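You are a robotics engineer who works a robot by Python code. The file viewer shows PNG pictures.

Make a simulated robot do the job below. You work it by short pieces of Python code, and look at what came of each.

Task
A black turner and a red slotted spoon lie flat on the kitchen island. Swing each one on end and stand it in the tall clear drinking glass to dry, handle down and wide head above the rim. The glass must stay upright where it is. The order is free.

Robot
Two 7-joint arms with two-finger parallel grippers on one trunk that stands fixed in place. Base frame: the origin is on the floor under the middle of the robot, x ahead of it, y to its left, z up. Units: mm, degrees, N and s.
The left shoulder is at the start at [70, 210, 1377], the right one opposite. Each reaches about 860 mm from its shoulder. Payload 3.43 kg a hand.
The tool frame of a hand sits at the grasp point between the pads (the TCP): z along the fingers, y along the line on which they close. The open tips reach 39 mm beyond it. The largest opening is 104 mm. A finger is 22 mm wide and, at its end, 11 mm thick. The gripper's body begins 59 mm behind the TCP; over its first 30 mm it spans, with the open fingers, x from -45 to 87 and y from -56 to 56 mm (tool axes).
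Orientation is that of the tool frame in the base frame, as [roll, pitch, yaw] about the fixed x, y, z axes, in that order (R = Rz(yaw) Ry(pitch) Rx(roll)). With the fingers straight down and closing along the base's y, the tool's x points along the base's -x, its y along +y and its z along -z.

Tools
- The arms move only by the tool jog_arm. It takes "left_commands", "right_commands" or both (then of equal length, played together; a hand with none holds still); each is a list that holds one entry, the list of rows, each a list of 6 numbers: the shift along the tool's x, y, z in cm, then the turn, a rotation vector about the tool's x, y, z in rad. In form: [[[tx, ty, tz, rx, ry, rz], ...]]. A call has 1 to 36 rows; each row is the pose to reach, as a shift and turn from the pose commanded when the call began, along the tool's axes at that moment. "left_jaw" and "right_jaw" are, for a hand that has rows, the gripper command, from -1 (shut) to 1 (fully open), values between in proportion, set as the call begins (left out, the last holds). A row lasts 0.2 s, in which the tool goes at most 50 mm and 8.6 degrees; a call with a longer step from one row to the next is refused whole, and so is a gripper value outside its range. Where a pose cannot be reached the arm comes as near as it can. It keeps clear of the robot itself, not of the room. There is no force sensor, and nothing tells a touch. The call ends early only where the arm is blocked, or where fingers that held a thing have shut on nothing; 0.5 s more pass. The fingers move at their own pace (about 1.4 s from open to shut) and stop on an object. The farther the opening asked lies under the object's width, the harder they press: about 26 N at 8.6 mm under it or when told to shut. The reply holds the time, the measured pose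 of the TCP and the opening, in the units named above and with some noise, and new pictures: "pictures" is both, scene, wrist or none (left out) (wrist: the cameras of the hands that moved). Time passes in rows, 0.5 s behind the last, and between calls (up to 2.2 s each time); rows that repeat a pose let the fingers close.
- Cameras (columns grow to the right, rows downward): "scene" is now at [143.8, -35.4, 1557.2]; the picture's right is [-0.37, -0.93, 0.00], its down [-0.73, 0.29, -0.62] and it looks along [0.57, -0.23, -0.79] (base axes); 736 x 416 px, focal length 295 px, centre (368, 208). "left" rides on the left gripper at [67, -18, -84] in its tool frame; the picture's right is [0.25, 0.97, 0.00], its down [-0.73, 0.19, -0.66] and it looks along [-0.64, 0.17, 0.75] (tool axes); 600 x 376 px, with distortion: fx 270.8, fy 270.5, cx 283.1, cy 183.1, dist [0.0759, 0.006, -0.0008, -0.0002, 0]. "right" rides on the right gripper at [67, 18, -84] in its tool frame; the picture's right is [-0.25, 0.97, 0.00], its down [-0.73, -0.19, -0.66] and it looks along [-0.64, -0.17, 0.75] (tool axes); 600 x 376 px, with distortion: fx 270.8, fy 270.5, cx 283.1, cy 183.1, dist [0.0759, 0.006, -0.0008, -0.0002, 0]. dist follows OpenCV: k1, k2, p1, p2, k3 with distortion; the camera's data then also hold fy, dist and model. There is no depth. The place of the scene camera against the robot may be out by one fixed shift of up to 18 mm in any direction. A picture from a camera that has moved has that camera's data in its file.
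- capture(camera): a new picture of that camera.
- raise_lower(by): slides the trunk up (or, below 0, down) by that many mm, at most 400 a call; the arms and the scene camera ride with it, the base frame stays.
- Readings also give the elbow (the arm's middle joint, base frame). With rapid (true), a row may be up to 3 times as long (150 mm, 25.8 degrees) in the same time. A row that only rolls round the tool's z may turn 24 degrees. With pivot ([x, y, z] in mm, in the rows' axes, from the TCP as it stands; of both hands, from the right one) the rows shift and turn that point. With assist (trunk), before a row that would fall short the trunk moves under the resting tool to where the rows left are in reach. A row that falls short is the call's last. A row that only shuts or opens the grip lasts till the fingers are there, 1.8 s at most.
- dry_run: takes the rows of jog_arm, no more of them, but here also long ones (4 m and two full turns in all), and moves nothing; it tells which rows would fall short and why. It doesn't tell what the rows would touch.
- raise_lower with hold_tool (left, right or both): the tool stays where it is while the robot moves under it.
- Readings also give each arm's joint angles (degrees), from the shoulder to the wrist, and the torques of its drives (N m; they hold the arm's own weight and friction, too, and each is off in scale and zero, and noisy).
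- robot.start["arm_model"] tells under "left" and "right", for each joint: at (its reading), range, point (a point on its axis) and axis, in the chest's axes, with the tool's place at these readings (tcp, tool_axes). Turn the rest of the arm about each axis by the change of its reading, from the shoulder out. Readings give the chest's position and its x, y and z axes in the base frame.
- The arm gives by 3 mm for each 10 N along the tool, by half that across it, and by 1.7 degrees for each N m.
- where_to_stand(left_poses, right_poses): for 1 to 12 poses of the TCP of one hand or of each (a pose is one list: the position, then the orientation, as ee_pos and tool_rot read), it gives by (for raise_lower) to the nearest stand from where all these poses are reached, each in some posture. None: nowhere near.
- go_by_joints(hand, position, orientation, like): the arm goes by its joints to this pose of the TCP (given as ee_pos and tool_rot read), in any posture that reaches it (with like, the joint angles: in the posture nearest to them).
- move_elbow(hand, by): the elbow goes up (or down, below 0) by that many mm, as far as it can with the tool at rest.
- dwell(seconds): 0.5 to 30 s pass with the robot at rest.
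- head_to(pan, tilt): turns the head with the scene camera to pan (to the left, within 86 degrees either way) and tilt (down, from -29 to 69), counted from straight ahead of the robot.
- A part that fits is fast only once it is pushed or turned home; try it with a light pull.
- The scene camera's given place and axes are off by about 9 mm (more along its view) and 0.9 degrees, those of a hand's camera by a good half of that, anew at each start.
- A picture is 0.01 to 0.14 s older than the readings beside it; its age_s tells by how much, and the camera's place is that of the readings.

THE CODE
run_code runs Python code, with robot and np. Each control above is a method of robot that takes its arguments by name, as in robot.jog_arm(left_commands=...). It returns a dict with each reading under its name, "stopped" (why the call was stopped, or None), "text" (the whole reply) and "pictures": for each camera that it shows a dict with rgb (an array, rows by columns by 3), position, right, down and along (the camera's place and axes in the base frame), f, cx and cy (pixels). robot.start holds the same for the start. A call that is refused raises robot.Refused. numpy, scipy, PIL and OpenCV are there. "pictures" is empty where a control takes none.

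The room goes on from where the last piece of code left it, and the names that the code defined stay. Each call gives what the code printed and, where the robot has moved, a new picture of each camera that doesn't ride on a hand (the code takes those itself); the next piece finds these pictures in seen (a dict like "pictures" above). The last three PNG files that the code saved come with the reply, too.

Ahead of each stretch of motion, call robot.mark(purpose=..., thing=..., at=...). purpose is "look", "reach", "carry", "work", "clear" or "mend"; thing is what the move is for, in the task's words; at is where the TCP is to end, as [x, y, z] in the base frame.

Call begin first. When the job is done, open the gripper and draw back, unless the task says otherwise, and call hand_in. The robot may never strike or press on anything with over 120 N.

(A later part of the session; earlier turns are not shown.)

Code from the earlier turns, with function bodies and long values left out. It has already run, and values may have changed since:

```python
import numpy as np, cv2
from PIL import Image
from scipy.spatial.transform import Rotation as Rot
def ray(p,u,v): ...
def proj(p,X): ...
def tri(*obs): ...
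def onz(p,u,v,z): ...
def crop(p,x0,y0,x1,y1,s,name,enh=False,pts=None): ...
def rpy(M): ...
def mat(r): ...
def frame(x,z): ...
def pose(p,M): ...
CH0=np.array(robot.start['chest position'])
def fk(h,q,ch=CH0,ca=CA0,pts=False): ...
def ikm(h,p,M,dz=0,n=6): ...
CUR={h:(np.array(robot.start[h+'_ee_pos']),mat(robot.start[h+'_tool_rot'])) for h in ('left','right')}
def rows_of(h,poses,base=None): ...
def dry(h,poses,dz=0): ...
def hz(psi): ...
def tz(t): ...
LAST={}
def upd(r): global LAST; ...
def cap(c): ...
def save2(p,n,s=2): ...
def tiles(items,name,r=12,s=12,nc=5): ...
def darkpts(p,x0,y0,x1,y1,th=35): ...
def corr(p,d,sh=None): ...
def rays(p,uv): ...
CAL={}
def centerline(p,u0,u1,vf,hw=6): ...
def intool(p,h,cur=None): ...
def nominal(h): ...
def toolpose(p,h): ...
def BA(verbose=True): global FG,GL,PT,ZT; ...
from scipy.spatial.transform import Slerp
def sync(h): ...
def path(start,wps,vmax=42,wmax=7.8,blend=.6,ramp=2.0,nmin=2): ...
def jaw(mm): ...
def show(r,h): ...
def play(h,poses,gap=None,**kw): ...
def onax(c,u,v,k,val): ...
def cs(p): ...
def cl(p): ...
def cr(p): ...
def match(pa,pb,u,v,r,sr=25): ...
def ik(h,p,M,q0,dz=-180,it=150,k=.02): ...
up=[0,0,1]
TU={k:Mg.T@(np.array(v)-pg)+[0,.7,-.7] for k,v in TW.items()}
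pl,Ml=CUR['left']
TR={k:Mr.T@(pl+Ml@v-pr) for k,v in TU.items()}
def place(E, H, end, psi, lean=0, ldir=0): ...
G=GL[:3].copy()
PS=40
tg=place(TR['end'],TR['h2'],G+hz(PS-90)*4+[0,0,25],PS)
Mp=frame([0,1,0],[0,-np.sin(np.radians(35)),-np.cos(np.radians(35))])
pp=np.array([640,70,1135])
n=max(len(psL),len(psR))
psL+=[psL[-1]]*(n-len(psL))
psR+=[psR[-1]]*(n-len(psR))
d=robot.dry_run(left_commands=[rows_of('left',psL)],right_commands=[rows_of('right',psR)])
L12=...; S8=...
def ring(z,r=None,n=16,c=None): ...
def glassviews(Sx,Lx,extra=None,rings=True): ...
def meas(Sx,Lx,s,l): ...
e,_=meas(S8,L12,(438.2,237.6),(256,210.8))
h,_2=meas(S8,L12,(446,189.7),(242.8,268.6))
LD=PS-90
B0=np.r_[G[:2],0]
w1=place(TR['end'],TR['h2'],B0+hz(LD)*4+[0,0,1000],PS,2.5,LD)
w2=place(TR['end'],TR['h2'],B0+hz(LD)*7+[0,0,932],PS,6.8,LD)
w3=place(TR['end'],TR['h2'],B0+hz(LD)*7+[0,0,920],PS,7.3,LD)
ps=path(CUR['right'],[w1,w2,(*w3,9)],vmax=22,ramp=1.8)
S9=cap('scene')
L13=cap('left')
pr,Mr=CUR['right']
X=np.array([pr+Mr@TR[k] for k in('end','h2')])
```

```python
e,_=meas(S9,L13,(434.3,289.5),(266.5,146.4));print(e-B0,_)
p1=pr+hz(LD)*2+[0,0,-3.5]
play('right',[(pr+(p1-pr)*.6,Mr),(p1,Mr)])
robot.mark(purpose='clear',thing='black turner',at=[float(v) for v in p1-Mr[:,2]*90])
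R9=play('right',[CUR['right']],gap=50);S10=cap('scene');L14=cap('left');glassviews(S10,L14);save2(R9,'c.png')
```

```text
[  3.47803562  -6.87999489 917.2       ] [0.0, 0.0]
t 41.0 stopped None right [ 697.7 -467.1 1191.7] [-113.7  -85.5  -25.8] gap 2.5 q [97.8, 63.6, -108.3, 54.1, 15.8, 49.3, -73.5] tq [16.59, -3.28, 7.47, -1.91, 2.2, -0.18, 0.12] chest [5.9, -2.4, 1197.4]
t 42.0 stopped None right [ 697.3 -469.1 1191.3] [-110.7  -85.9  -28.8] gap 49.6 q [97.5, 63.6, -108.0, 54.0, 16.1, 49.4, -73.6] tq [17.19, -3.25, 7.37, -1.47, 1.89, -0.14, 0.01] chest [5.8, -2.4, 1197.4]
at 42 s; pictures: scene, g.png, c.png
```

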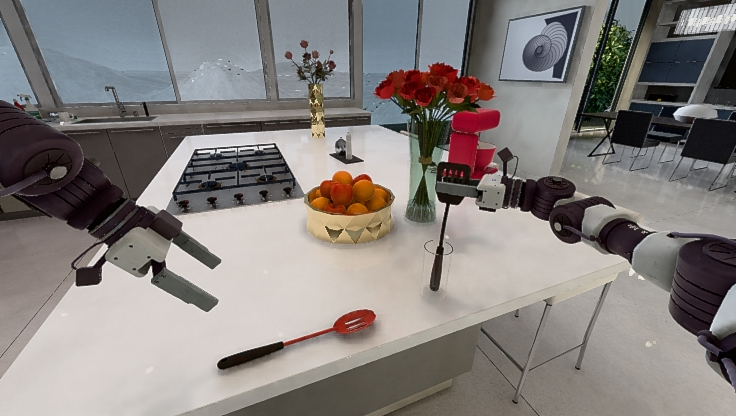

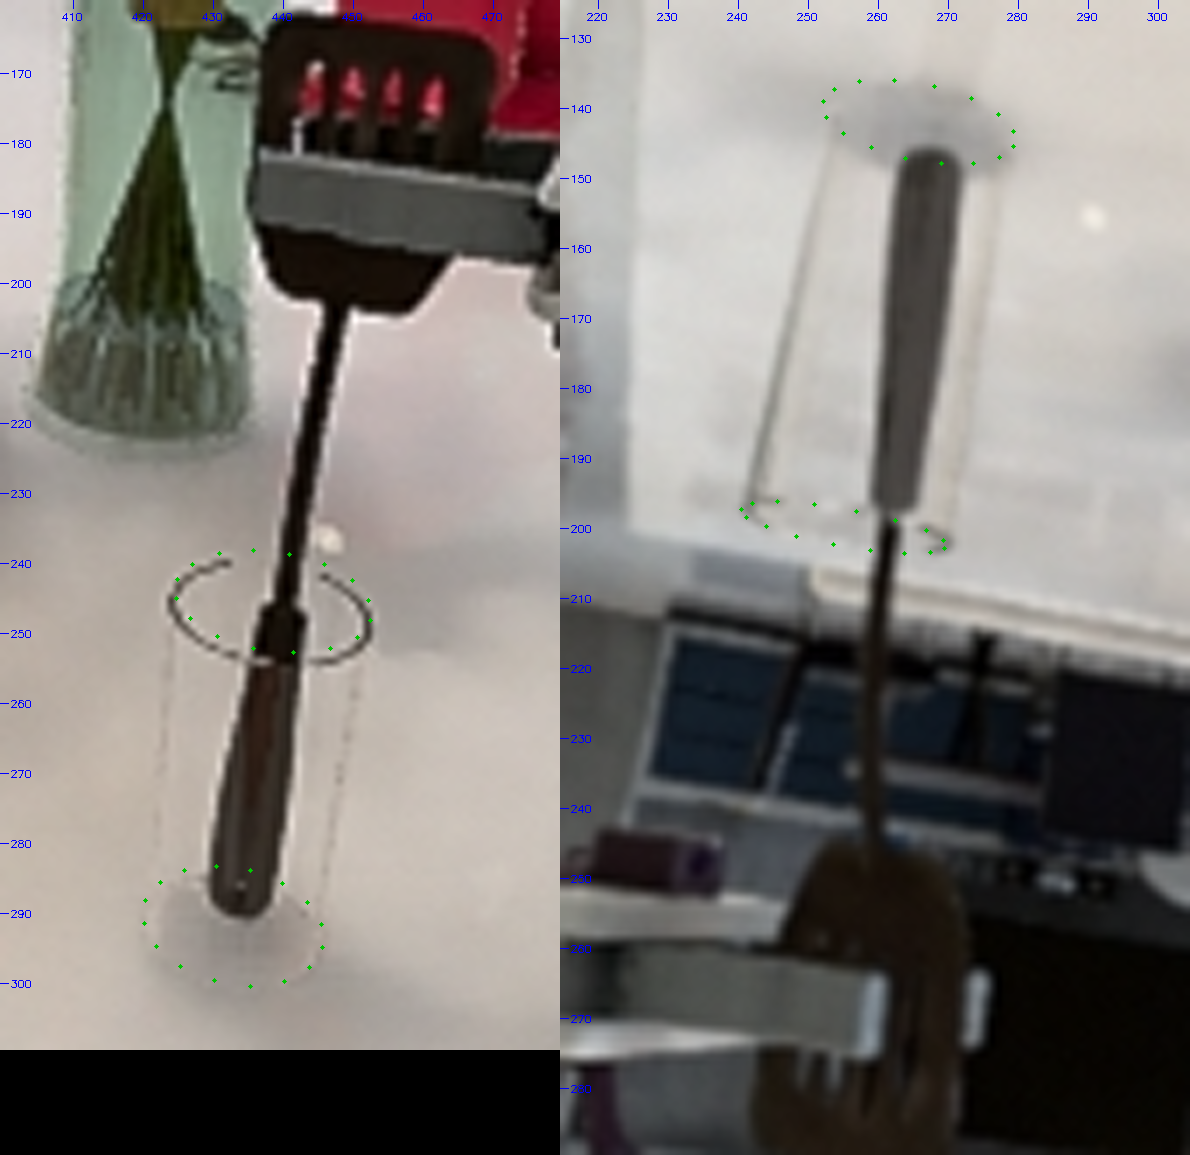

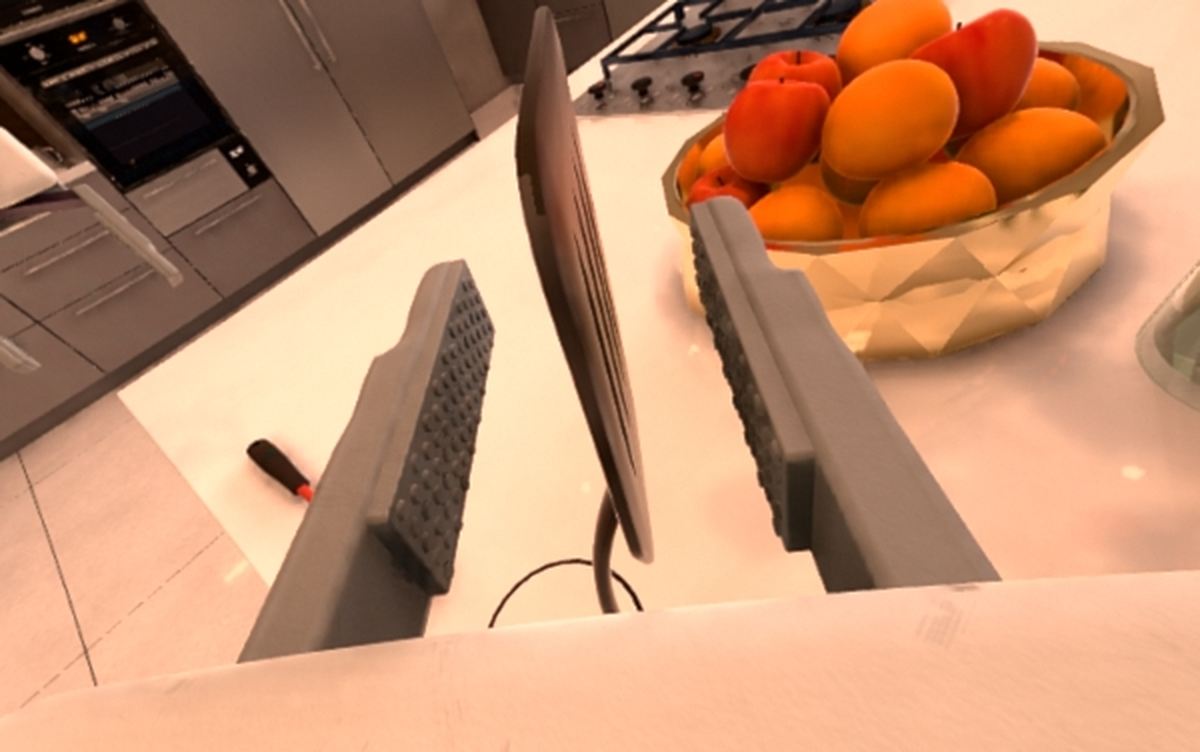

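```python
pr,Mr=CUR['right']
TUW={k:pr+Mr@(v+np.array([0,4*(1+v[0]/275),2])) for k,v in TR.items()}
OBS=np.vstack([ring(z) for z in(911,945,980,1015,1051)]+[np.linspace(TUW['h2'],TUW['neck'],8)]+[np.linspace(TUW['c1'],TUW['c2'],6)+t*(TUW['neck']-(TUW['c1']+TUW['c2'])/2) for t in np.linspace(0,1,7)])
def clear(p,M,O=None):
    Q=((OBS if O is None else O)-p)@M
    def box(lo,hi):return np.linalg.norm(np.maximum(np.maximum(np.array(lo)-Q,Q-np.array(hi)),0),axis=1).min()
    return [round(x) for x in(box([-11,-42,-60],[11,42,32]),box([-50,-68,-125],[100,68,-55]),box([-60,-60,-260],[60,60,-120]))]
# spoon position check from the left camera
c=cl(L14)
print('spoon',onz(c,296.5,3.5,921).round(1),onz(c,287,38,921.5).round(1),onz(c,277.5,72,923).round(1))
SP=np.array([639.7,-103,921.3]);MS=frame([-.013,-1,0],[0,0,-1]);hs=SP+[0,0,65]
sl=Slerp([0,1],Rot.from_matrix([Mr,MS]))
ps=path(CUR['right'],[(pr-Mr[:,2]*125,Mr,30),(np.array([535,-450,1170]),sl(.2).as_matrix()),(np.array([570,-250,1090]),sl(.65).as_matrix()),(hs,MS)],vmax=42,blend=.7)
print(len(ps),dry('right',ps+[(SP+[0,0,13],MS)])['text'])
for p,M in ps:print(p.round(),clear(p,M))
```

```text
spoon [640.  -50.3 921. ] [640.6 -93.8 921.5] [ 641.4 -152.9  923. ]
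25 every row is in reach
[ 693. -473. 1191.] [0, 28, 93]
[ 675. -488. 1192.] [0, 52, 117]
[ 653. -507. 1193.] [0, 82, 147]
[ 630. -526. 1193.] [26, 111, 176]
[ 609. -537. 1193.] [50, 134, 199]
[ 589. -528. 1189.] [61, 143, 208]
[ 571. -503. 1183.] [66, 144, 210]
[ 554. -477. 1176.] [78, 146, 214]
[ 541. -451. 1169.] [92, 147, 219]
[ 540. -426. 1160.] [97, 143, 218]
[ 543. -403. 1151.] [87, 139, 214]
[ 547. -379. 1142.] [83, 137, 213]
[ 552. -355. 1132.] [80, 138, 215]
[ 556. -331. 1123.] [84, 143, 219]
[ 560. -308. 1113.] [94, 149, 216]
[ 564. -284. 1104.] [110, 144, 214]
[ 569. -260. 1093.] [130, 140, 214]
[ 577. -237. 1080.] [150, 138, 214]
[ 587. -215. 1065.] [170, 136, 212]
[ 597. -192. 1049.] [191, 139, 213]
[ 608. -170. 1034.] [214, 146, 215]
[ 619. -148. 1018.] [236, 158, 220]
[ 629. -125. 1002.] [257, 172, 227]
[ 638. -107.  989.] [275, 186, 234]
[ 640. -103.  986.] [278, 189, 236]
at 42 s; pictures: scene
```

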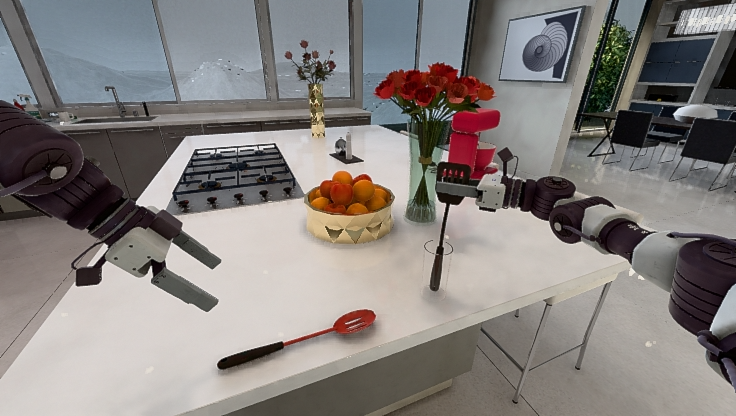

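```python
robot.mark(purpose='reach',thing='red slotted spoon',at=[float(v) for v in SP+[0,0,14]])
R10=play('right',ps);S11=cap('scene');L15=cap('left');glassviews(S11,L15);save2(R10,'c.png');save2(L15,'d.png')
```

```text
t 48.3 stopped None right [ 640.9 -103.7  987.2] [-1.799e+02  1.000e-01 -9.090e+01] gap 49.6 q [106.4, 1.7, -122.9, 49.1, -75.5, 33.1, 47.9] tq [23.2, -0.02, 3.58, -4.7, 0.06, 0.1, 0.0] chest [7.1, 0.4, 1196.9]
at 48 s; pictures: scene, g.png, c.png, d.png
```

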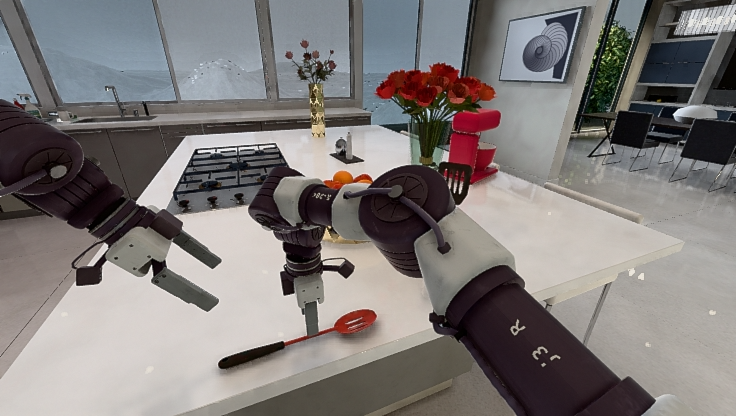

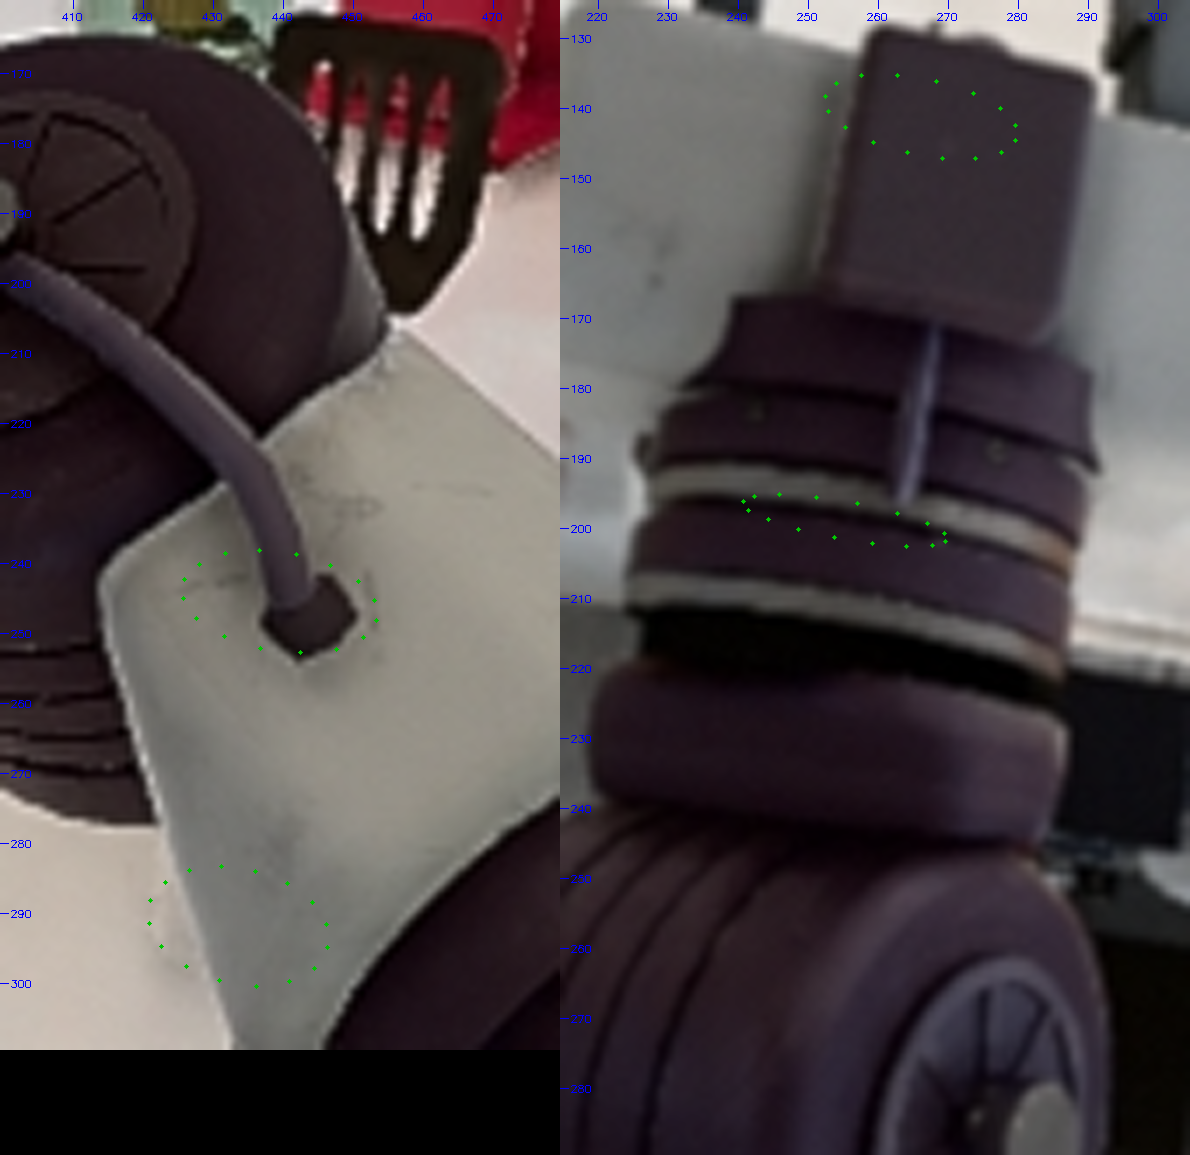

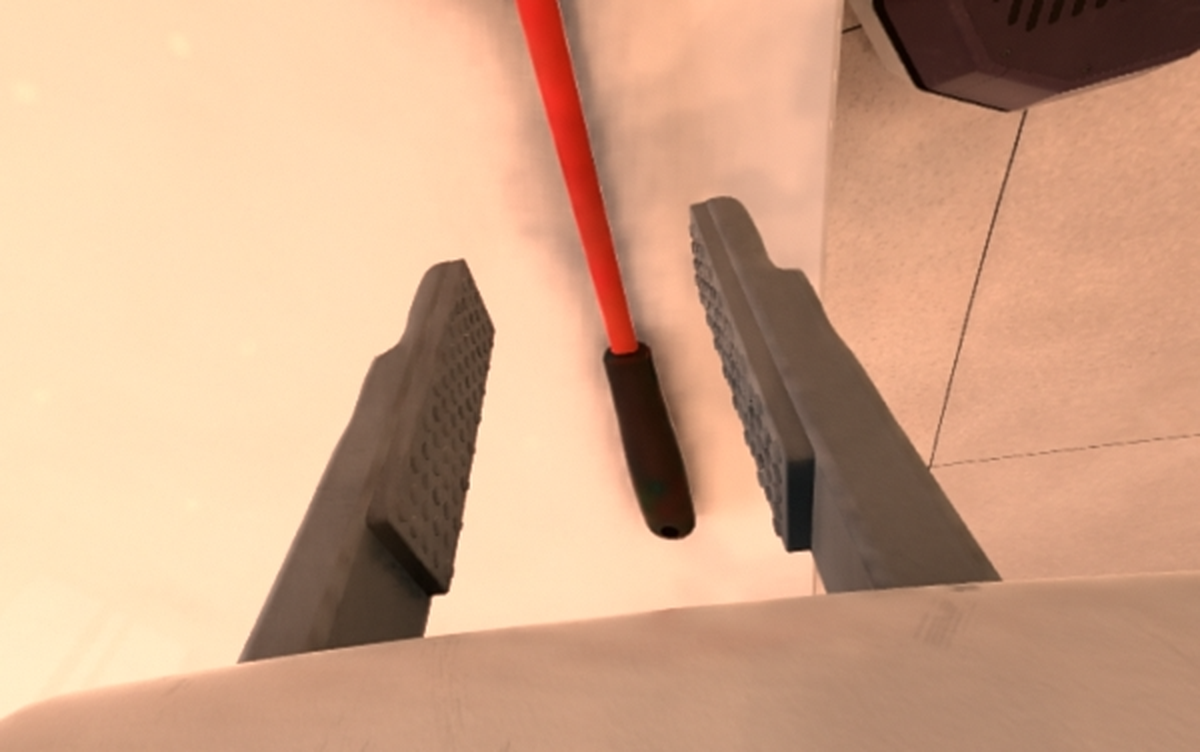

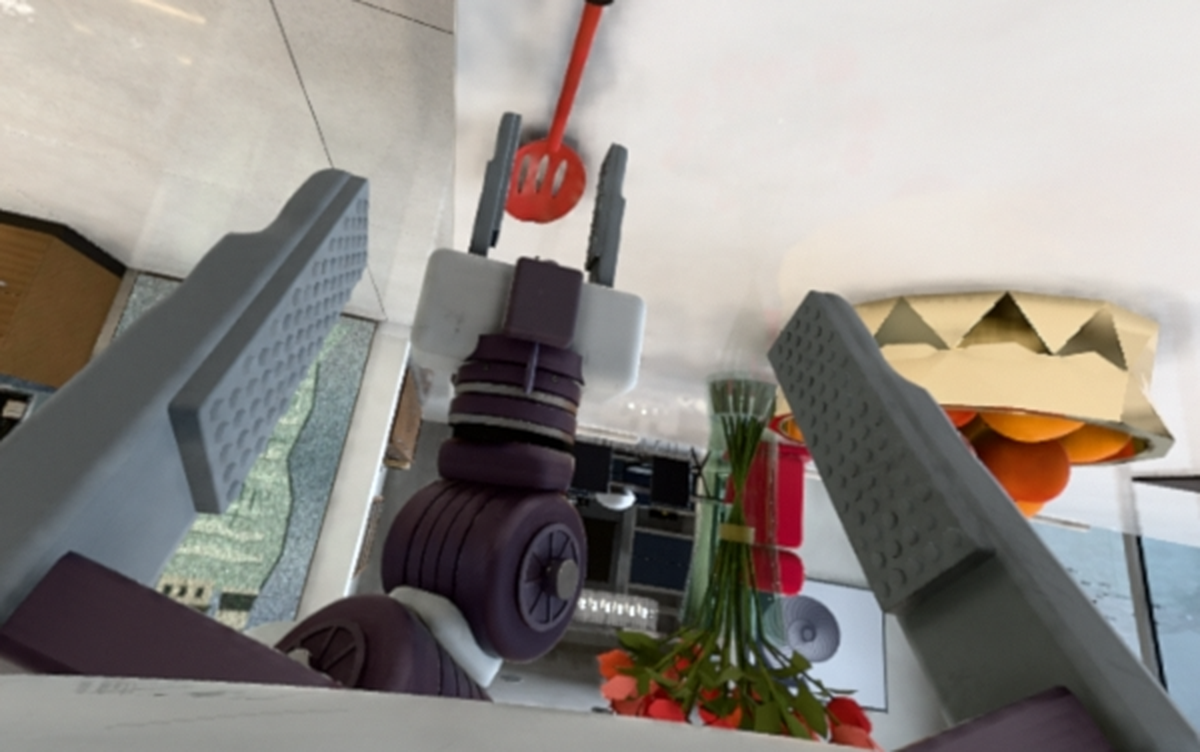

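```python
c=cr(R10);A=np.array([onz(c,270,2,922.3),onz(c,291.5,90,921.3),onz(c,311.5,172,920.3)]);print(A.round(1))
print('hole',tri((c,335,266),(CAL['W']['L1'],200.4,131.6),(CAL['W']['R'],506.5,57)))
xs=float(np.interp(-103,A[:,1],A[:,0]));pr,Mr=CUR['right'];g=np.array([xs,-103,936.3]);print(g)
if abs(xs-640)<5:
    R11=play('right',path(CUR['right'],[(g,Mr)],vmax=17,ramp=1.8),gap=20);save2(R11,'c.png');L16=cap('left');crop(L16,215,0,345,130,6,'d.png')
```

```text
[[ 638.  -151.4  922.3]
 [ 638.5 -110.4  921.3]
 [ 639.4  -49.4  920.3]]
hole (array([640.4,  64.2, 925.9]), [0.3, 0.2, 0.4])
[ 638.58078053 -103.          936.3       ]
t 49.6 stopped None right [ 639.4 -103.5  935.3] [180.   -0.  -90.9] gap 19.5 q [101.3, 3.2, -121.3, 51.1, -72.2, 27.6, 50.1] tq [23.27, 0.52, 4.38, -3.03, 0.12, -0.09, 0.09] chest [7.1, 0.5, 1196.9]
at 50 s; pictures: scene, c.png, d.png
```

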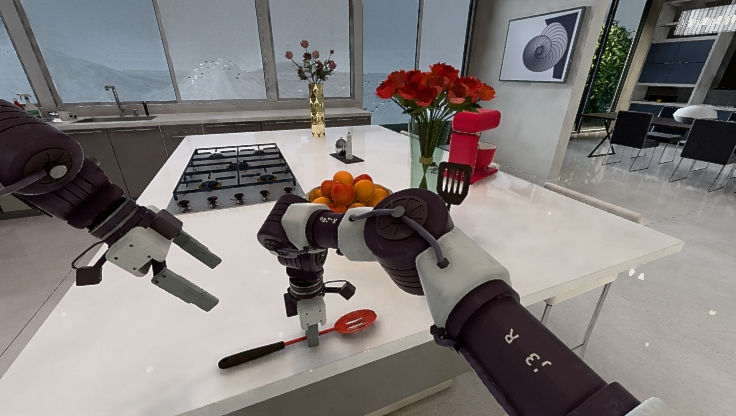

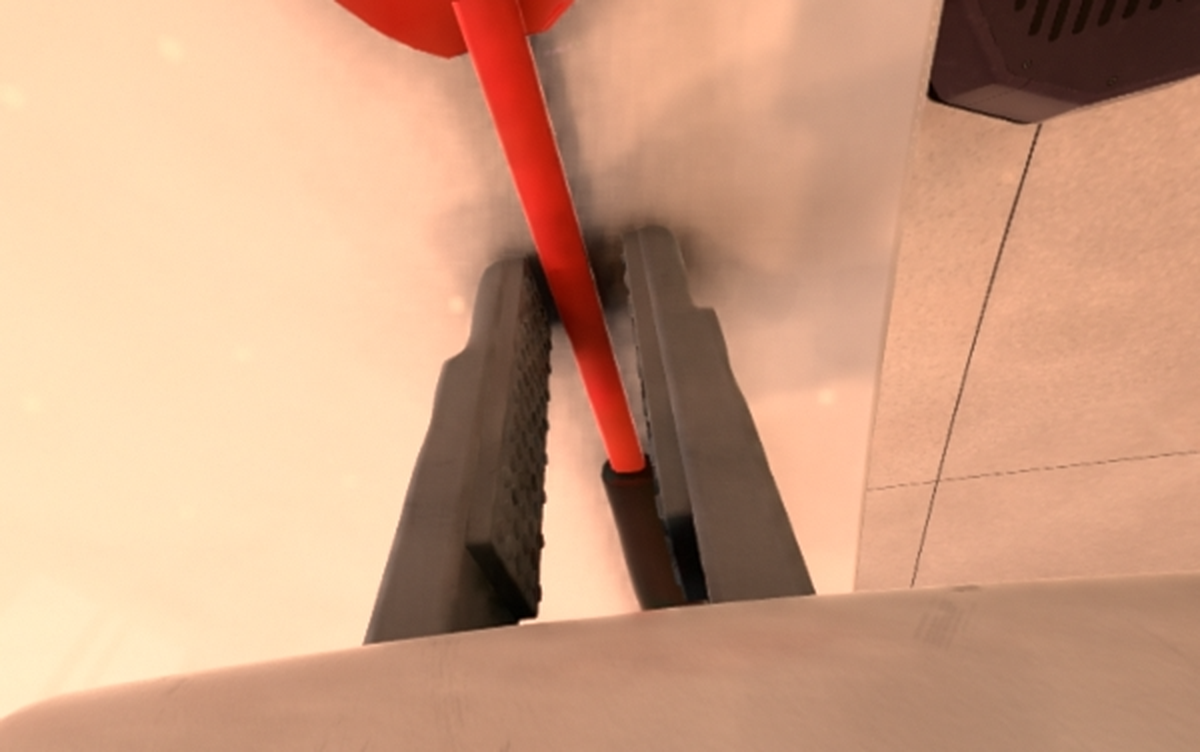

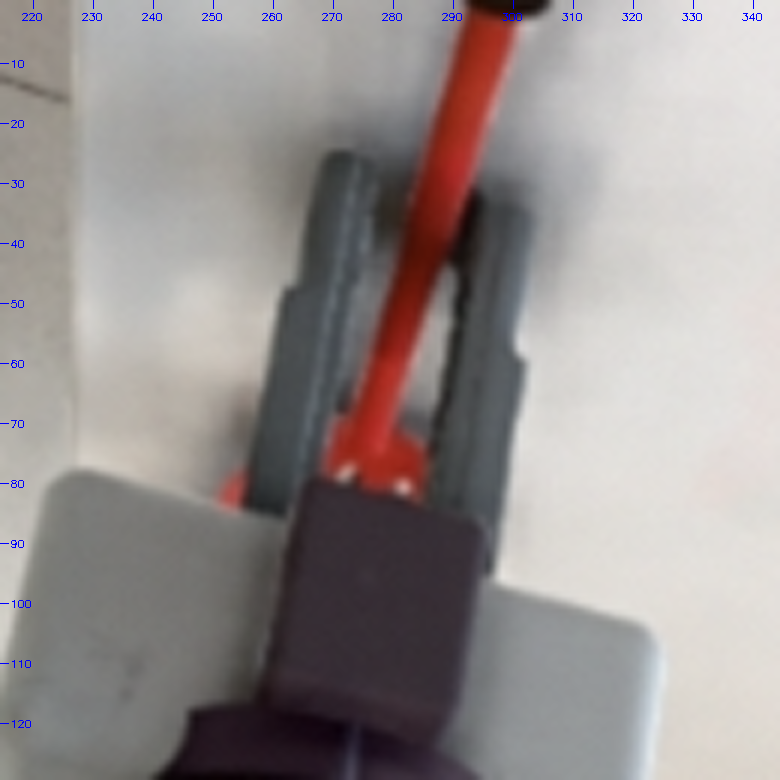

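```python
pr,Mr=CUR['right']
R12=play('right',[(pr+[-.5,0,-.5],Mr)],gap=0);save2(R12,'c.png')
pr,Mr=CUR['right']
SR={k:Mr.T@(np.array(v)-pr) for k,v in {'end':[640.6,76.9,921],'h2':[639.5,-47,920],'neck':[638,-155,922.6],'tip':[636.5,-250,932],'s1':[671,-203,928],'s2':[603,-203,928],'bot':[637,-203,911]}.items()}
print({k:v.round(1) for k,v in SR.items()})
PS2=-28;LD2=138
tg=place(SR['end'],SR['h2'],G+hz(LD2)*13+[0,0,24],PS2,2,LD2)
sl=Slerp([0,1],Rot.from_matrix([Mr,tg[1]]))
ps=path(CUR['right'],[(pr+[-5,-8,70],Mr,26),(tg[0]+hz(125)*75+[0,0,3],sl(.93).as_matrix()),(*tg,26)],vmax=40,wmax=7.6,blend=.8)
print(len(ps),dry('right',ps+[place(SR['end'],SR['h2'],B0+hz(LD2)*13+[0,0,918],PS2,6,LD2)])['text'])
for p,M in ps:
    X=np.array([p+M@v for v in SR.values()]);print(p.round(),clear(p,M),X[0].round(),np.linalg.norm(X[:,None]-OBS[None],axis=2).min(1).round())
```

```text
t 50.4 stopped None right [ 638.1 -102.5  935.7] [-180.    -0.   -90.9] gap 9.1 q [101.2, 3.1, -121.3, 51.2, -72.2, 27.5, 50.2] tq [22.91, 0.5, 3.94, -3.58, 0.02, -0.03, 0.07] chest [7.1, 0.5, 1196.9]
{'end': array([-179.5,    0.3,   14.6]), 'h2': array([-55.6,  -0.6,  15.6]), 'neck': array([52.5, -0.7, 13.1]), 'tip': array([147.5,  -0.7,   3.7]), 's1': array([ 99.9, -34.5,   7.7]), 's2': array([101. ,  33.5,   7.7]), 'bot': array([100.5,  -0.5,  24.7])}
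21 every row is in reach
[ 638. -103.  940.] [278, 189, 229] [640.  76. 926.] [470. 346. 239. 145. 190. 198. 191.]
[ 636. -106.  961.] [276, 187, 229] [639.  74. 947.] [467. 344. 236. 143. 187. 196. 189.]
[ 634. -110.  986.] [272, 183, 231] [636.  70. 970.] [464. 340. 233. 139. 183. 192. 186.]
[ 632. -118. 1009.] [262, 179, 235] [630.  60. 986.] [454. 331. 224. 131. 175. 183. 176.]
[ 629. -133. 1029.] [247, 176, 242] [620.  43. 991.] [438. 315. 209. 117. 163. 168. 160.]
[ 626. -150. 1048.] [227, 178, 251] [610.  20. 992.] [417. 296. 192. 105. 150. 149. 142.]
[ 623. -168. 1067.] [208, 182, 258] [601.  -5. 993.] [393. 276. 176. 108. 145. 138. 129.]
[ 620. -185. 1086.] [186, 190, 266] [594. -32. 995.] [368. 256. 166. 124. 148. 134. 125.]
[ 617. -203. 1105.] [167, 201, 273] [588. -62. 997.] [340. 235. 161. 145. 159. 140. 131.]
[ 614. -220. 1123.] [152, 212, 280] [ 584.  -92. 1000.] [311. 215. 162. 143. 172. 153. 146.]
[ 611. -238. 1142.] [143, 218, 286] [ 582. -125. 1005.] [280. 196. 168. 143. 169. 171. 154.]
[ 608. -255. 1161.] [140, 220, 288] [ 581. -159. 1012.] [247. 179. 178. 146. 168. 166. 150.]
[ 605. -273. 1180.] [139, 217, 283] [ 582. -193. 1020.] [214. 166. 179. 156. 169. 163. 148.]
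[ 602. -290. 1199.] [144, 208, 272] [ 585. -229. 1030.] [181. 156. 174. 171. 173. 162. 150.]
[ 599. -308. 1217.] [152, 203, 262] [ 589. -264. 1043.] [146. 152. 170. 189. 181. 167. 157.]
[ 597. -326. 1236.] [141, 200, 253] [ 594. -300. 1057.] [112. 154. 168. 206. 191. 174. 167.]
[ 598. -344. 1249.] [127, 197, 241] [ 604. -333. 1070.] [ 81. 155. 163. 216. 195. 178. 172.]
[ 607. -364. 1254.] [105, 183, 224] [ 619. -363. 1075.] [ 52. 131. 149. 213. 187. 170. 166.]
[ 621. -385. 1254.] [79, 157, 203] [ 637. -390. 1075.] [ 27. 104. 130. 201. 172. 155. 152.]
[ 633. -402. 1254.] [58, 136, 186] [ 652. -412. 1075.] [ 27.  82. 114. 191. 159. 144. 142.]
[ 636. -406. 1253.] [53, 132, 182] [ 655. -417. 1075.] [ 31.  77. 110. 189. 156. 141. 139.]
at 50 s; pictures: scene, c.png
```

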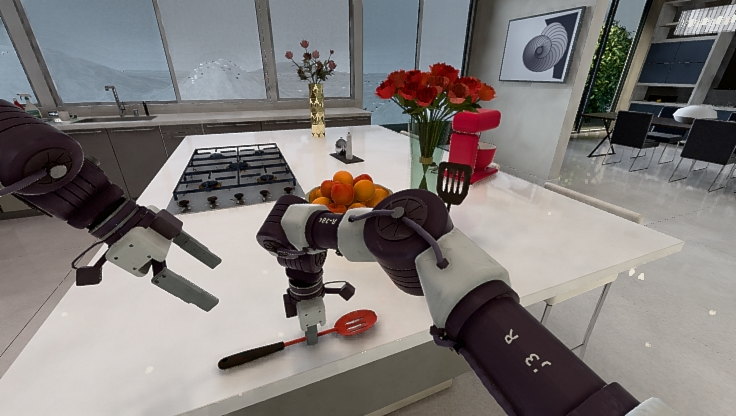

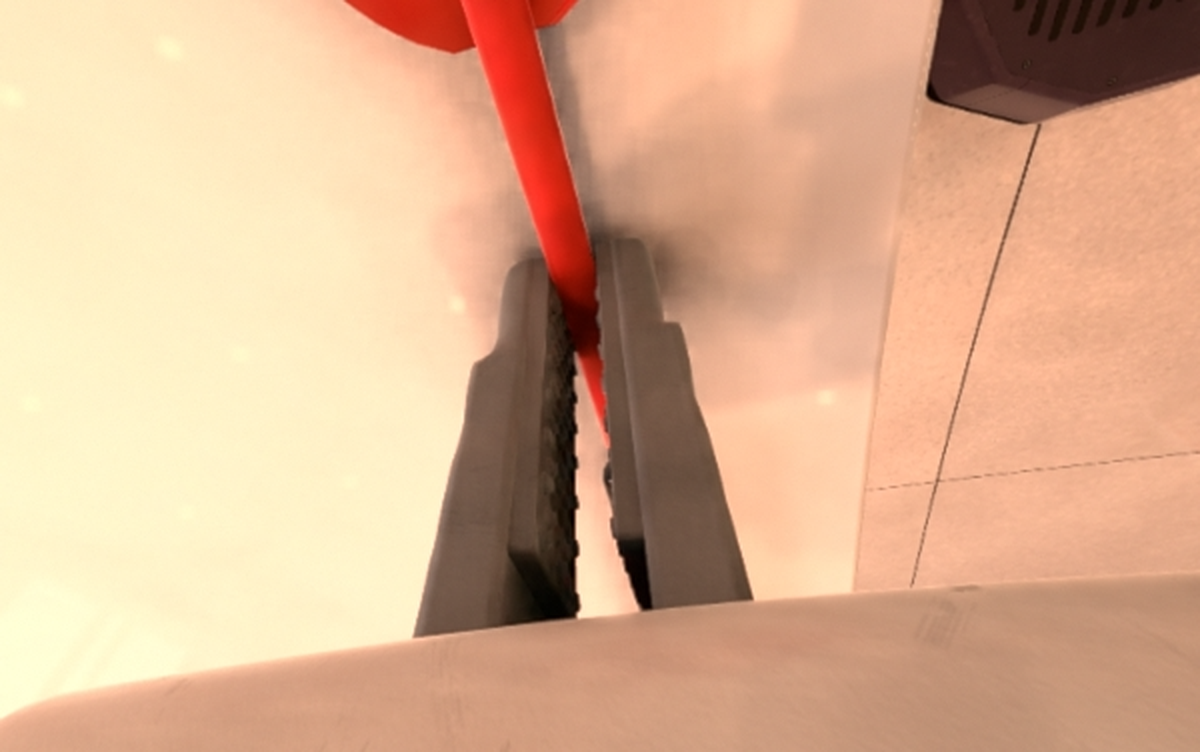

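```python
robot.mark(purpose='carry',thing='red slotted spoon',at=[float(v) for v in tg[0]])
R13=play('right',ps);S12=cap('scene');L17=cap('left')
pr,Mr=CUR['right'];X=np.array([pr+Mr@SR[k] for k in('end','h2')]);print(X-B0)
glassviews(S12,L17,X);save2(R13,'c.png')
```

```text
t 54.3 stopped None right [ 599.8 -335.1 1239.9] [-145.   -80.5  -68.7] gap 9.1 q [143.6, 18.7, -146.9, 120.9, -84.3, -42.3, 45.8] tq [16.61, -3.75, 2.72, -4.77, -1.59, -0.87, 0.14] chest [5.0, 0.7, 1196.4]
[[ -63.78650854  109.63616631 1060.94325526]
 [ -55.00881354   90.67416593 1183.07766734]]
at 54 s; pictures: scene, g.png, c.png
```

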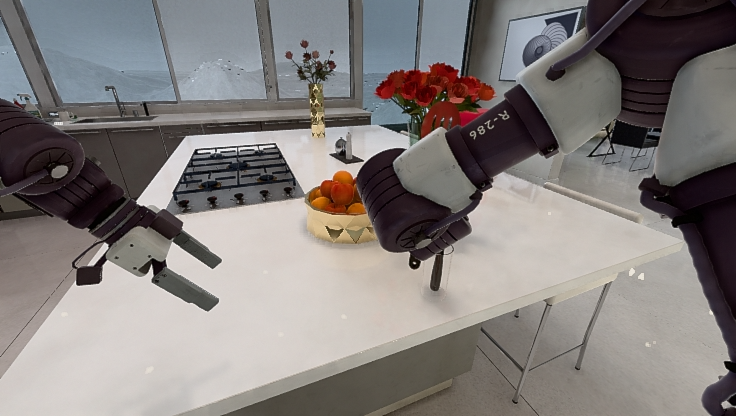

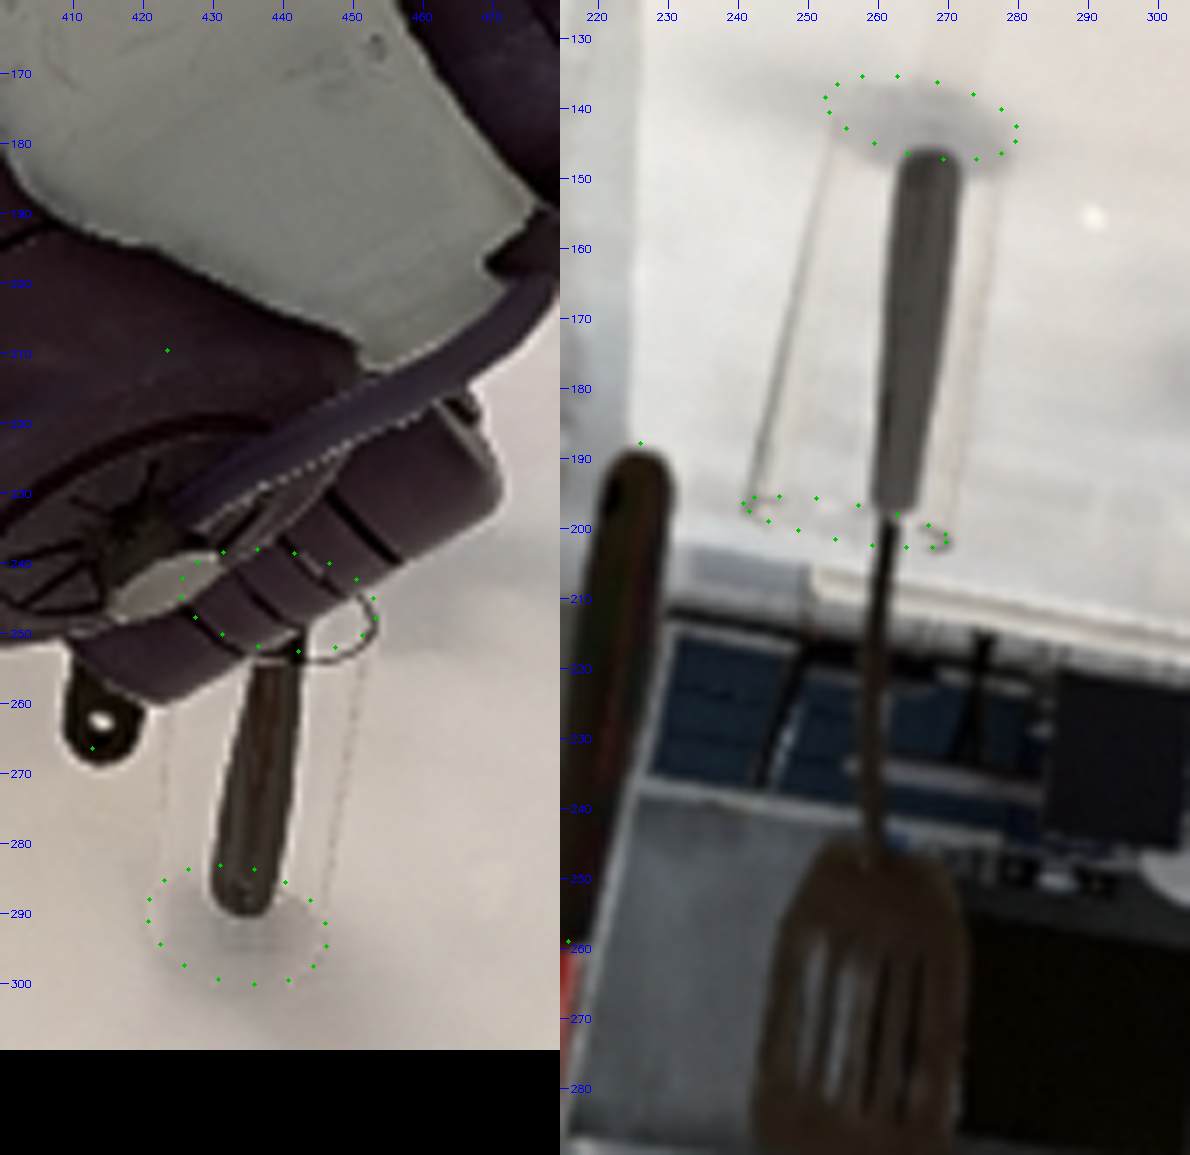

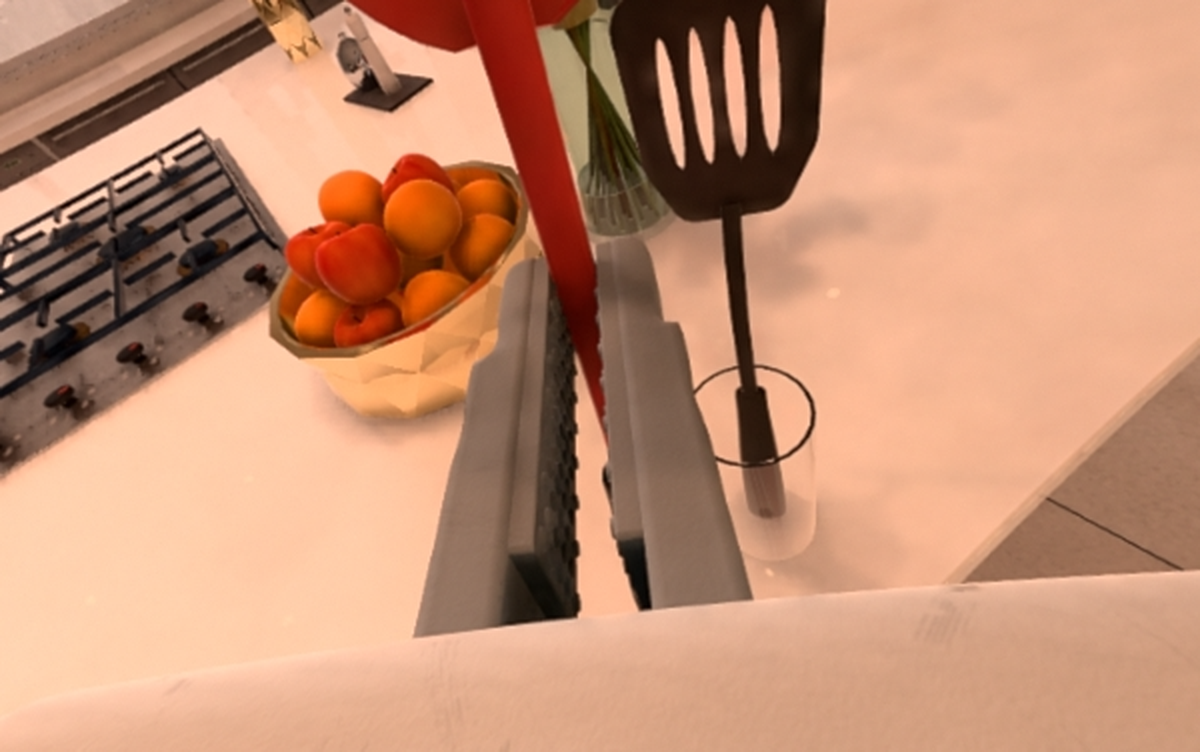

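```python
print(LAST['text'])
for psi in (-28,-15,0,15):
    t1=place(SR['end'],SR['h2'],G+hz(LD2)*13+[0,0,24],psi,2,LD2);t2=place(SR['end'],SR['h2'],B0+hz(LD2)*13+[0,0,918],psi,6,LD2)
    print(psi,dry('right',[t1,t2,(t2[0]-t2[1][:,2]*60,t2[1])])['text'])
# self motion
q=np.array(LAST['right_joint angles']);ch=CH0+[0,0,-180];prev=None
for i in range(60):
    a,b,PP,AX=fk('right',q,ch,pts=True);J=np.vstack([np.cross(AX,a-PP).T,200*AX.T]);nn=np.linalg.svd(J)[2][-1]
    if prev is None: nn*=np.sign(nn[1])
    elif nn@prev<0: nn=-nn
    prev=nn
    if i%4==0:print(q.round(),PP[3].round())
    q=q+nn*3
```

```text
time: 54.3
left_ee_pos: [639.7, 67.6, 1134.9]
left_tool_rot: [180.0, 35.0, 90.1]
left_finger_gap: 103.3
left_joint angles: [115.4, 17.7, -111.3, 57.6, -60.3, 52.3, 56.3]
left_joint torques: [23.51, 0.22, 7.96, -2.38, 0.94, 0.26, -0.28]
left_elbow: [387.8, 290.2, 1333.0]
right_ee_pos: [599.6, -335.2, 1239.7]
right_tool_rot: [-145.7, -80.5, -68.0]
right_finger_gap: 9.1
right_joint angles: [143.6, 18.7, -146.9, 120.9, -84.3, -42.3, 45.8]
right_joint torques: [16.61, -3.75, 2.72, -4.77, -1.59, -0.87, 0.14]
right_elbow: [291.2, -307.4, 1455.6]
right hand out of reach, approached as far as the arm can: row 17 (row 17: joint 3, 5 at its end (1 is at the shoulder); short by 11.0 mm and 3.0 degrees)
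right joints allow a turn about the tool's z of: [120.0, -210.0]
trunk travel left (down, up): [-692.0, 248.0]
chest position: [5.0, 0.7, 1196.4]
chest axes: [[1.0, 0.0, -0.0047], [0.0, 1.0, -0.0001], [0.0047, 0.0001, 1.0]]
head pan, tilt: [-22.1, 24.1]
-28 every row is in reach
-15 every row is in reach
0 every row is in reach
15 every row is in reach
[ 144.   19. -147.  121.  -84.  -42.   46.] [ 293. -308. 1457.]
[ 140.   23. -140.  120.  -92.  -44.   45.] [ 301. -331. 1439.]
[ 136.   27. -132.  120.  -99.  -45.   44.] [ 310. -351. 1419.]
[ 132.   30. -124.  119. -106.  -47.   44.] [ 319. -367. 1398.]
[ 127.   33. -116.  119. -113.  -49.   44.] [ 328. -378. 1376.]
[ 122.   34. -108.  118. -120.  -50.   44.] [ 337. -386. 1353.]
[ 117.   35. -100.  118. -127.  -52.   45.] [ 346. -391. 1331.]
[ 112.   36.  -93.  117. -135.  -53.   46.] [ 355. -392. 1308.]
[ 106.   35.  -85.  116. -142.  -55.   48.] [ 363. -391. 1286.]
[ 101.   35.  -78.  116. -150.  -56.   50.] [ 371. -387. 1264.]
[  97.   33.  -71.  115. -158.  -57.   53.] [ 379. -381. 1243.]
[  92.   32.  -65.  115. -166.  -58.   57.] [ 386. -373. 1222.]
[  88.   30.  -59.  115. -174.  -58.   61.] [ 392. -362. 1202.]
[  84.   27.  -53.  115. -183.  -58.   65.] [ 397. -351. 1182.]
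[  81.   25.  -48.  115. -192.  -58.   69.] [ 401. -338. 1162.]
at 54 s; pictures: scene
```

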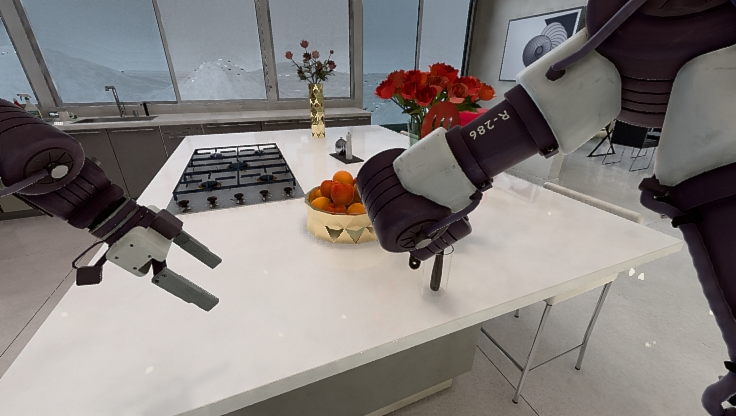

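```python
qc=np.array(LAST['right_joint angles'])
for psi in (-40,-28,-15,0,15):
    t1=place(SR['end'],SR['h2'],G+hz(LD2)*13+[0,0,24],psi,2,LD2);t2=place(SR['end'],SR['h2'],B0+hz(LD2)*13+[0,0,918],psi,6,LD2)
    ps=path(CUR['right'],[t1],vmax=25)+path(t1,[t2],vmax=50,ramp=1)+[(t2[0]-t2[1][:,2]*60,t2[1])]
    q=qc;print('psi',psi)
    for p,M in ps:
        q,e,el=ik('right',p-[4,0,0],M,q,it=25,k=.005);print('  ',p.round(),q.round(),round(e,1))
```

```text
psi -40
   [ 602. -338. 1241.] [ 143.   19. -146.  120.  -83.  -43.   45.] 14.0
   [ 609. -352. 1243.] [ 141.   19. -146.  117.  -83.  -45.   44.] 23.9
   [ 619. -369. 1247.] [ 140.   20. -146.  114.  -83.  -48.   42.] 33.0
   [ 628. -386. 1250.] [ 138.   22. -146.  110.  -83.  -51.   39.] 38.2
   [ 636. -400. 1253.] [ 136.   23. -146.  107.  -83.  -54.   37.] 38.7
   [ 637. -403. 1253.] [ 136.   23. -146.  106.  -83.  -54.   36.] 38.3
   [ 636. -402. 1233.] [ 133.   21. -146.  107.  -83.  -55.   44.] 66.1
   [ 634. -400. 1193.] [ 128.   15. -146.  109.  -83.  -54.   58.] 124.2
   [ 632. -398. 1154.] [ 124.    9. -146.  111.  -83.  -51.   72.] 181.3
   [ 629. -396. 1114.] [ 119.    2. -146.  112.  -83.  -47.   84.] 231.5
   [ 628. -394. 1095.] [ 116.   -1. -146.  112.  -83.  -45.   88.] 253.1
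   [ 583. -356. 1088.] [ 117.  -20. -146.  132.  -83.  -28.  109.] 294.2
psi -28
   [ 601. -338. 1241.] [ 143.   19. -146.  120.  -83.  -44.   45.] 11.2
   [ 609. -353. 1243.] [ 142.   23. -146.  119.  -83.  -49.   40.] 5.3
   [ 618. -371. 1247.] [ 140.   30. -143.  117.  -83.  -56.   30.] 0.1
   [ 627. -388. 1250.] [ 136.   39. -135.  115.  -79.  -63.   14.] 0.0
   [ 634. -403. 1253.] [ 133.   49. -128.  113.  -66.  -69.  -10.] 0.0
   [ 636. -406. 1253.] [ 129.   53. -122.  113.  -60.  -71.  -20.] 0.0
   [ 635. -405. 1233.] [ 125.   55. -120.  115.  -56.  -75.  -25.] 0.0
   [ 632. -403. 1193.] [ 126.   52. -134.  116.  -45.  -80.  -23.] 0.0
   [ 630. -400. 1154.] [ 124.   47. -141.  115.  -47.  -85.  -12.] 0.0
   [ 628. -398. 1114.] [ 116.   45. -139.  113.  -54.  -91.   -2.] 0.0
   [ 627. -397. 1095.] [ 111.   45. -136.  112.  -60.  -94.    3.] 0.0
   [ 574. -369. 1088.] [  98.   56. -117.  125.  -52. -105.  -19.] 0.0
psi -15
   [ 601. -339. 1241.] [ 143.   20. -146.  120.  -83.  -44.   44.] 7.9
   [ 609. -354. 1243.] [ 141.   29. -142.  120.  -82.  -53.   33.] 0.0
   [ 617. -372. 1247.] [ 138.   45. -132.  119.  -72.  -62.    5.] 0.0
   [ 626. -391. 1250.] [ 134.   61. -128.  119.  -36.  -64.  -42.] 0.0
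   [ 633. -406. 1253.] [ 128.   69. -124.  117.  -13.  -59.  -69.] 0.0
   [ 635. -409. 1253.] [ 122.   71. -118.  116.  -11.  -57.  -74.] 0.0
   [ 633. -408. 1233.] [ 115.   72. -115.  117.   -1.  -59.  -83.] 0.0
   [ 631. -406. 1194.] [ 104.   72. -116.  117.   22.  -59. -100.] 0.0
   [ 629. -404. 1154.] [  94.   70. -116.  116.   43.  -57. -115.] 0.0
   [ 627. -402. 1114.] [  83.   67. -114.  114.   58.  -54. -125.] 0.0
   [ 625. -401. 1095.] [  77.   65. -111.  112.   63.  -51. -129.] 0.0
   [ 568. -386. 1089.] [  62.   67. -101.  125.   81.  -49. -152.] 0.0
psi 0
   [ 601. -338. 1240.] [ 143.   20. -146.  121.  -83.  -45.   44.] 5.5
   [ 607. -351. 1243.] [ 141.   32. -140.  121.  -81.  -54.   29.] 0.0
   [ 614. -367. 1245.] [ 137.   52. -129.  122.  -61.  -62.  -10.] 0.0
   [ 621. -382. 1248.] [ 131.   67. -123.  120.  -27.  -58.  -54.] 0.0
   [ 627. -398. 1251.] [ 124.   74. -118.  117.  -11.  -46.  -75.] 0.0
   [ 633. -411. 1253.] [ 119.   77. -113.  113.   -6.  -35.  -82.] 0.0
   [ 634. -413. 1253.] [ 116.   78. -110.  112.   -6.  -33.  -84.] 0.0
   [ 633. -412. 1233.] [ 110.   79. -108.  113.   -0.  -34.  -88.] 0.0
   [ 631. -410. 1194.] [ 101.   79. -108.  114.   12.  -34.  -95.] 0.0
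   [ 628. -408. 1154.] [  92.   78. -109.  113.   24.  -33. -102.] 0.0
   [ 626. -406. 1115.] [  83.   76. -109.  112.   35.  -32. -109.] 0.0
   [ 625. -405. 1095.] [  78.   75. -107.  110.   40.  -31. -111.] 0.0
   [ 565. -405. 1090.] [  72.   82. -107.  121.   47.  -30. -119.] 0.0
psi 15
   [ 601. -337. 1240.] [ 143.   20. -146.  121.  -83.  -44.   44.] 5.0
   [ 605. -347. 1242.] [ 142.   32. -140.  122.  -81.  -53.   30.] 0.0
   [ 610. -359. 1244.] [ 138.   50. -129.  123.  -65.  -60.   -5.] 0.0
   [ 615. -371. 1246.] [ 132.   66. -121.  122.  -35.  -58.  -46.] 0.0
   [ 620. -382. 1248.] [ 125.   74. -116.  119.  -18.  -47.  -68.] 0.0
   [ 625. -394. 1250.] [ 120.   78. -112.  115.  -11.  -34.  -78.] 0.0
   [ 630. -406. 1252.] [ 116.   80. -109.  110.   -7.  -21.  -83.] 0.0
   [ 634. -415. 1253.] [ 113.   81. -106.  105.   -5.  -10.  -86.] 0.0
   [ 635. -418. 1254.] [ 111.   81. -103.  104.   -5.   -7.  -87.] 0.0
   [ 634. -416. 1233.] [ 106.   81. -103.  105.   -1.   -8.  -89.] 0.0
   [ 632. -414. 1194.] [  99.   82. -104.  105.    8.   -8.  -93.] 0.0
   [ 629. -412. 1154.] [  91.   81. -105.  105.   16.   -8.  -97.] 0.0
   [ 627. -410. 1115.] [  84.   80. -105.  104.   25.   -8. -101.] 0.0
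   [ 626. -409. 1095.] [  79.   79. -104.  103.   29.   -7. -103.] 0.0
   [ 568. -425. 1092.] [  75.   87. -104.  111.   32.   -5. -106.] 0.0
at 54 s; pictures: none, as the robot has not moved
```

```python
PS2=-8;LD2=150
tg=place(SR['end'],SR['h2'],G+hz(LD2)*13+[0,0,30],PS2,2,LD2)
sl=Slerp([0,1],Rot.from_matrix([Mr,tg[1]]))
ps=path(CUR['right'],[(pr+(tg[0]-pr)*[.45,.55,.95],sl(.75).as_matrix(),11),tg],vmax=16,ramp=1.5)
print(len(ps),dry('right',ps+[place(SR['end'],SR['h2'],B0+hz(LD2)*13+[0,0,918],PS2,6,LD2)])['text'],tg[0])
q=qc
for p,M in ps:
    q,e,el=ik('right',p-[4,0,0],M,q,it=25,k=.005);print('  ',(p+M@SR['end']-B0).round(),clear(p,M),q.round(),round(e,1))
robot.mark(purpose='carry',thing='red slotted spoon',at=[float(v) for v in tg[0]])
R14=play('right',ps);S13=cap('scene');L18=cap('left');print([l for l in LAST['text'].split('\n') if 'reach' in l])
pr,Mr=CUR['right'];X=np.array([pr+Mr@SR[k] for k in('end','h2')]);print(X-B0)
glassviews(S13,L18,X);save2(R14,'c.png')
```

```text
9 every row is in reach [ 631.95874974 -414.37561597 1259.35383354]
   [ -62.  106. 1062.] [129, 193, 241] [ 143.   20. -146.  121.  -83.  -44.   44.] 6.8
   [ -57.   93. 1065.] [119, 188, 233] [ 142.   27. -143.  122.  -83.  -51.   35.] 0.0
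   [ -51.   80. 1069.] [109, 183, 225] [ 141.   38. -136.  122.  -79.  -58.   20.] 0.0
   [ -45.   67. 1073.] [98, 170, 217] [ 137.   51. -126.  122.  -67.  -63.   -6.] 0.0
   [ -39.   54. 1076.] [88, 156, 211] [ 132.   63. -120.  122.  -44.  -63.  -38.] 0.0
   [ -31.   40. 1079.] [76, 142, 204] [ 126.   69. -116.  121.  -26.  -59.  -60.] 0.0
   [ -22.   25. 1080.] [62, 127, 192] [ 121.   73. -112.  118.  -16.  -53.  -72.] 0.0
   [ -14.   11. 1080.] [48, 114, 179] [ 117.   75. -109.  116.  -11.  -47.  -79.] 0.0
   [ -11.    6. 1081.] [44, 111, 175] [ 114.   76. -106.  115.  -10.  -46.  -81.] 0.0
t 57.3 stopped None right [ 632.3 -412.7 1263.7] [  7.4 -88.  164.6] gap 9.1 q [133.5, 73.0, -128.6, 115.2, -7.5, -45.6, -75.5] tq [12.68, -10.57, 9.05, -1.97, 2.03, -0.28, 0.12] chest [5.3, -2.0, 1196.0]
[]
[[ -12.06020936    8.72814532 1084.87702753]
 [ -14.99665758   10.52706829 1208.73808335]]
at 57 s; pictures: scene, g.png, c.png
```

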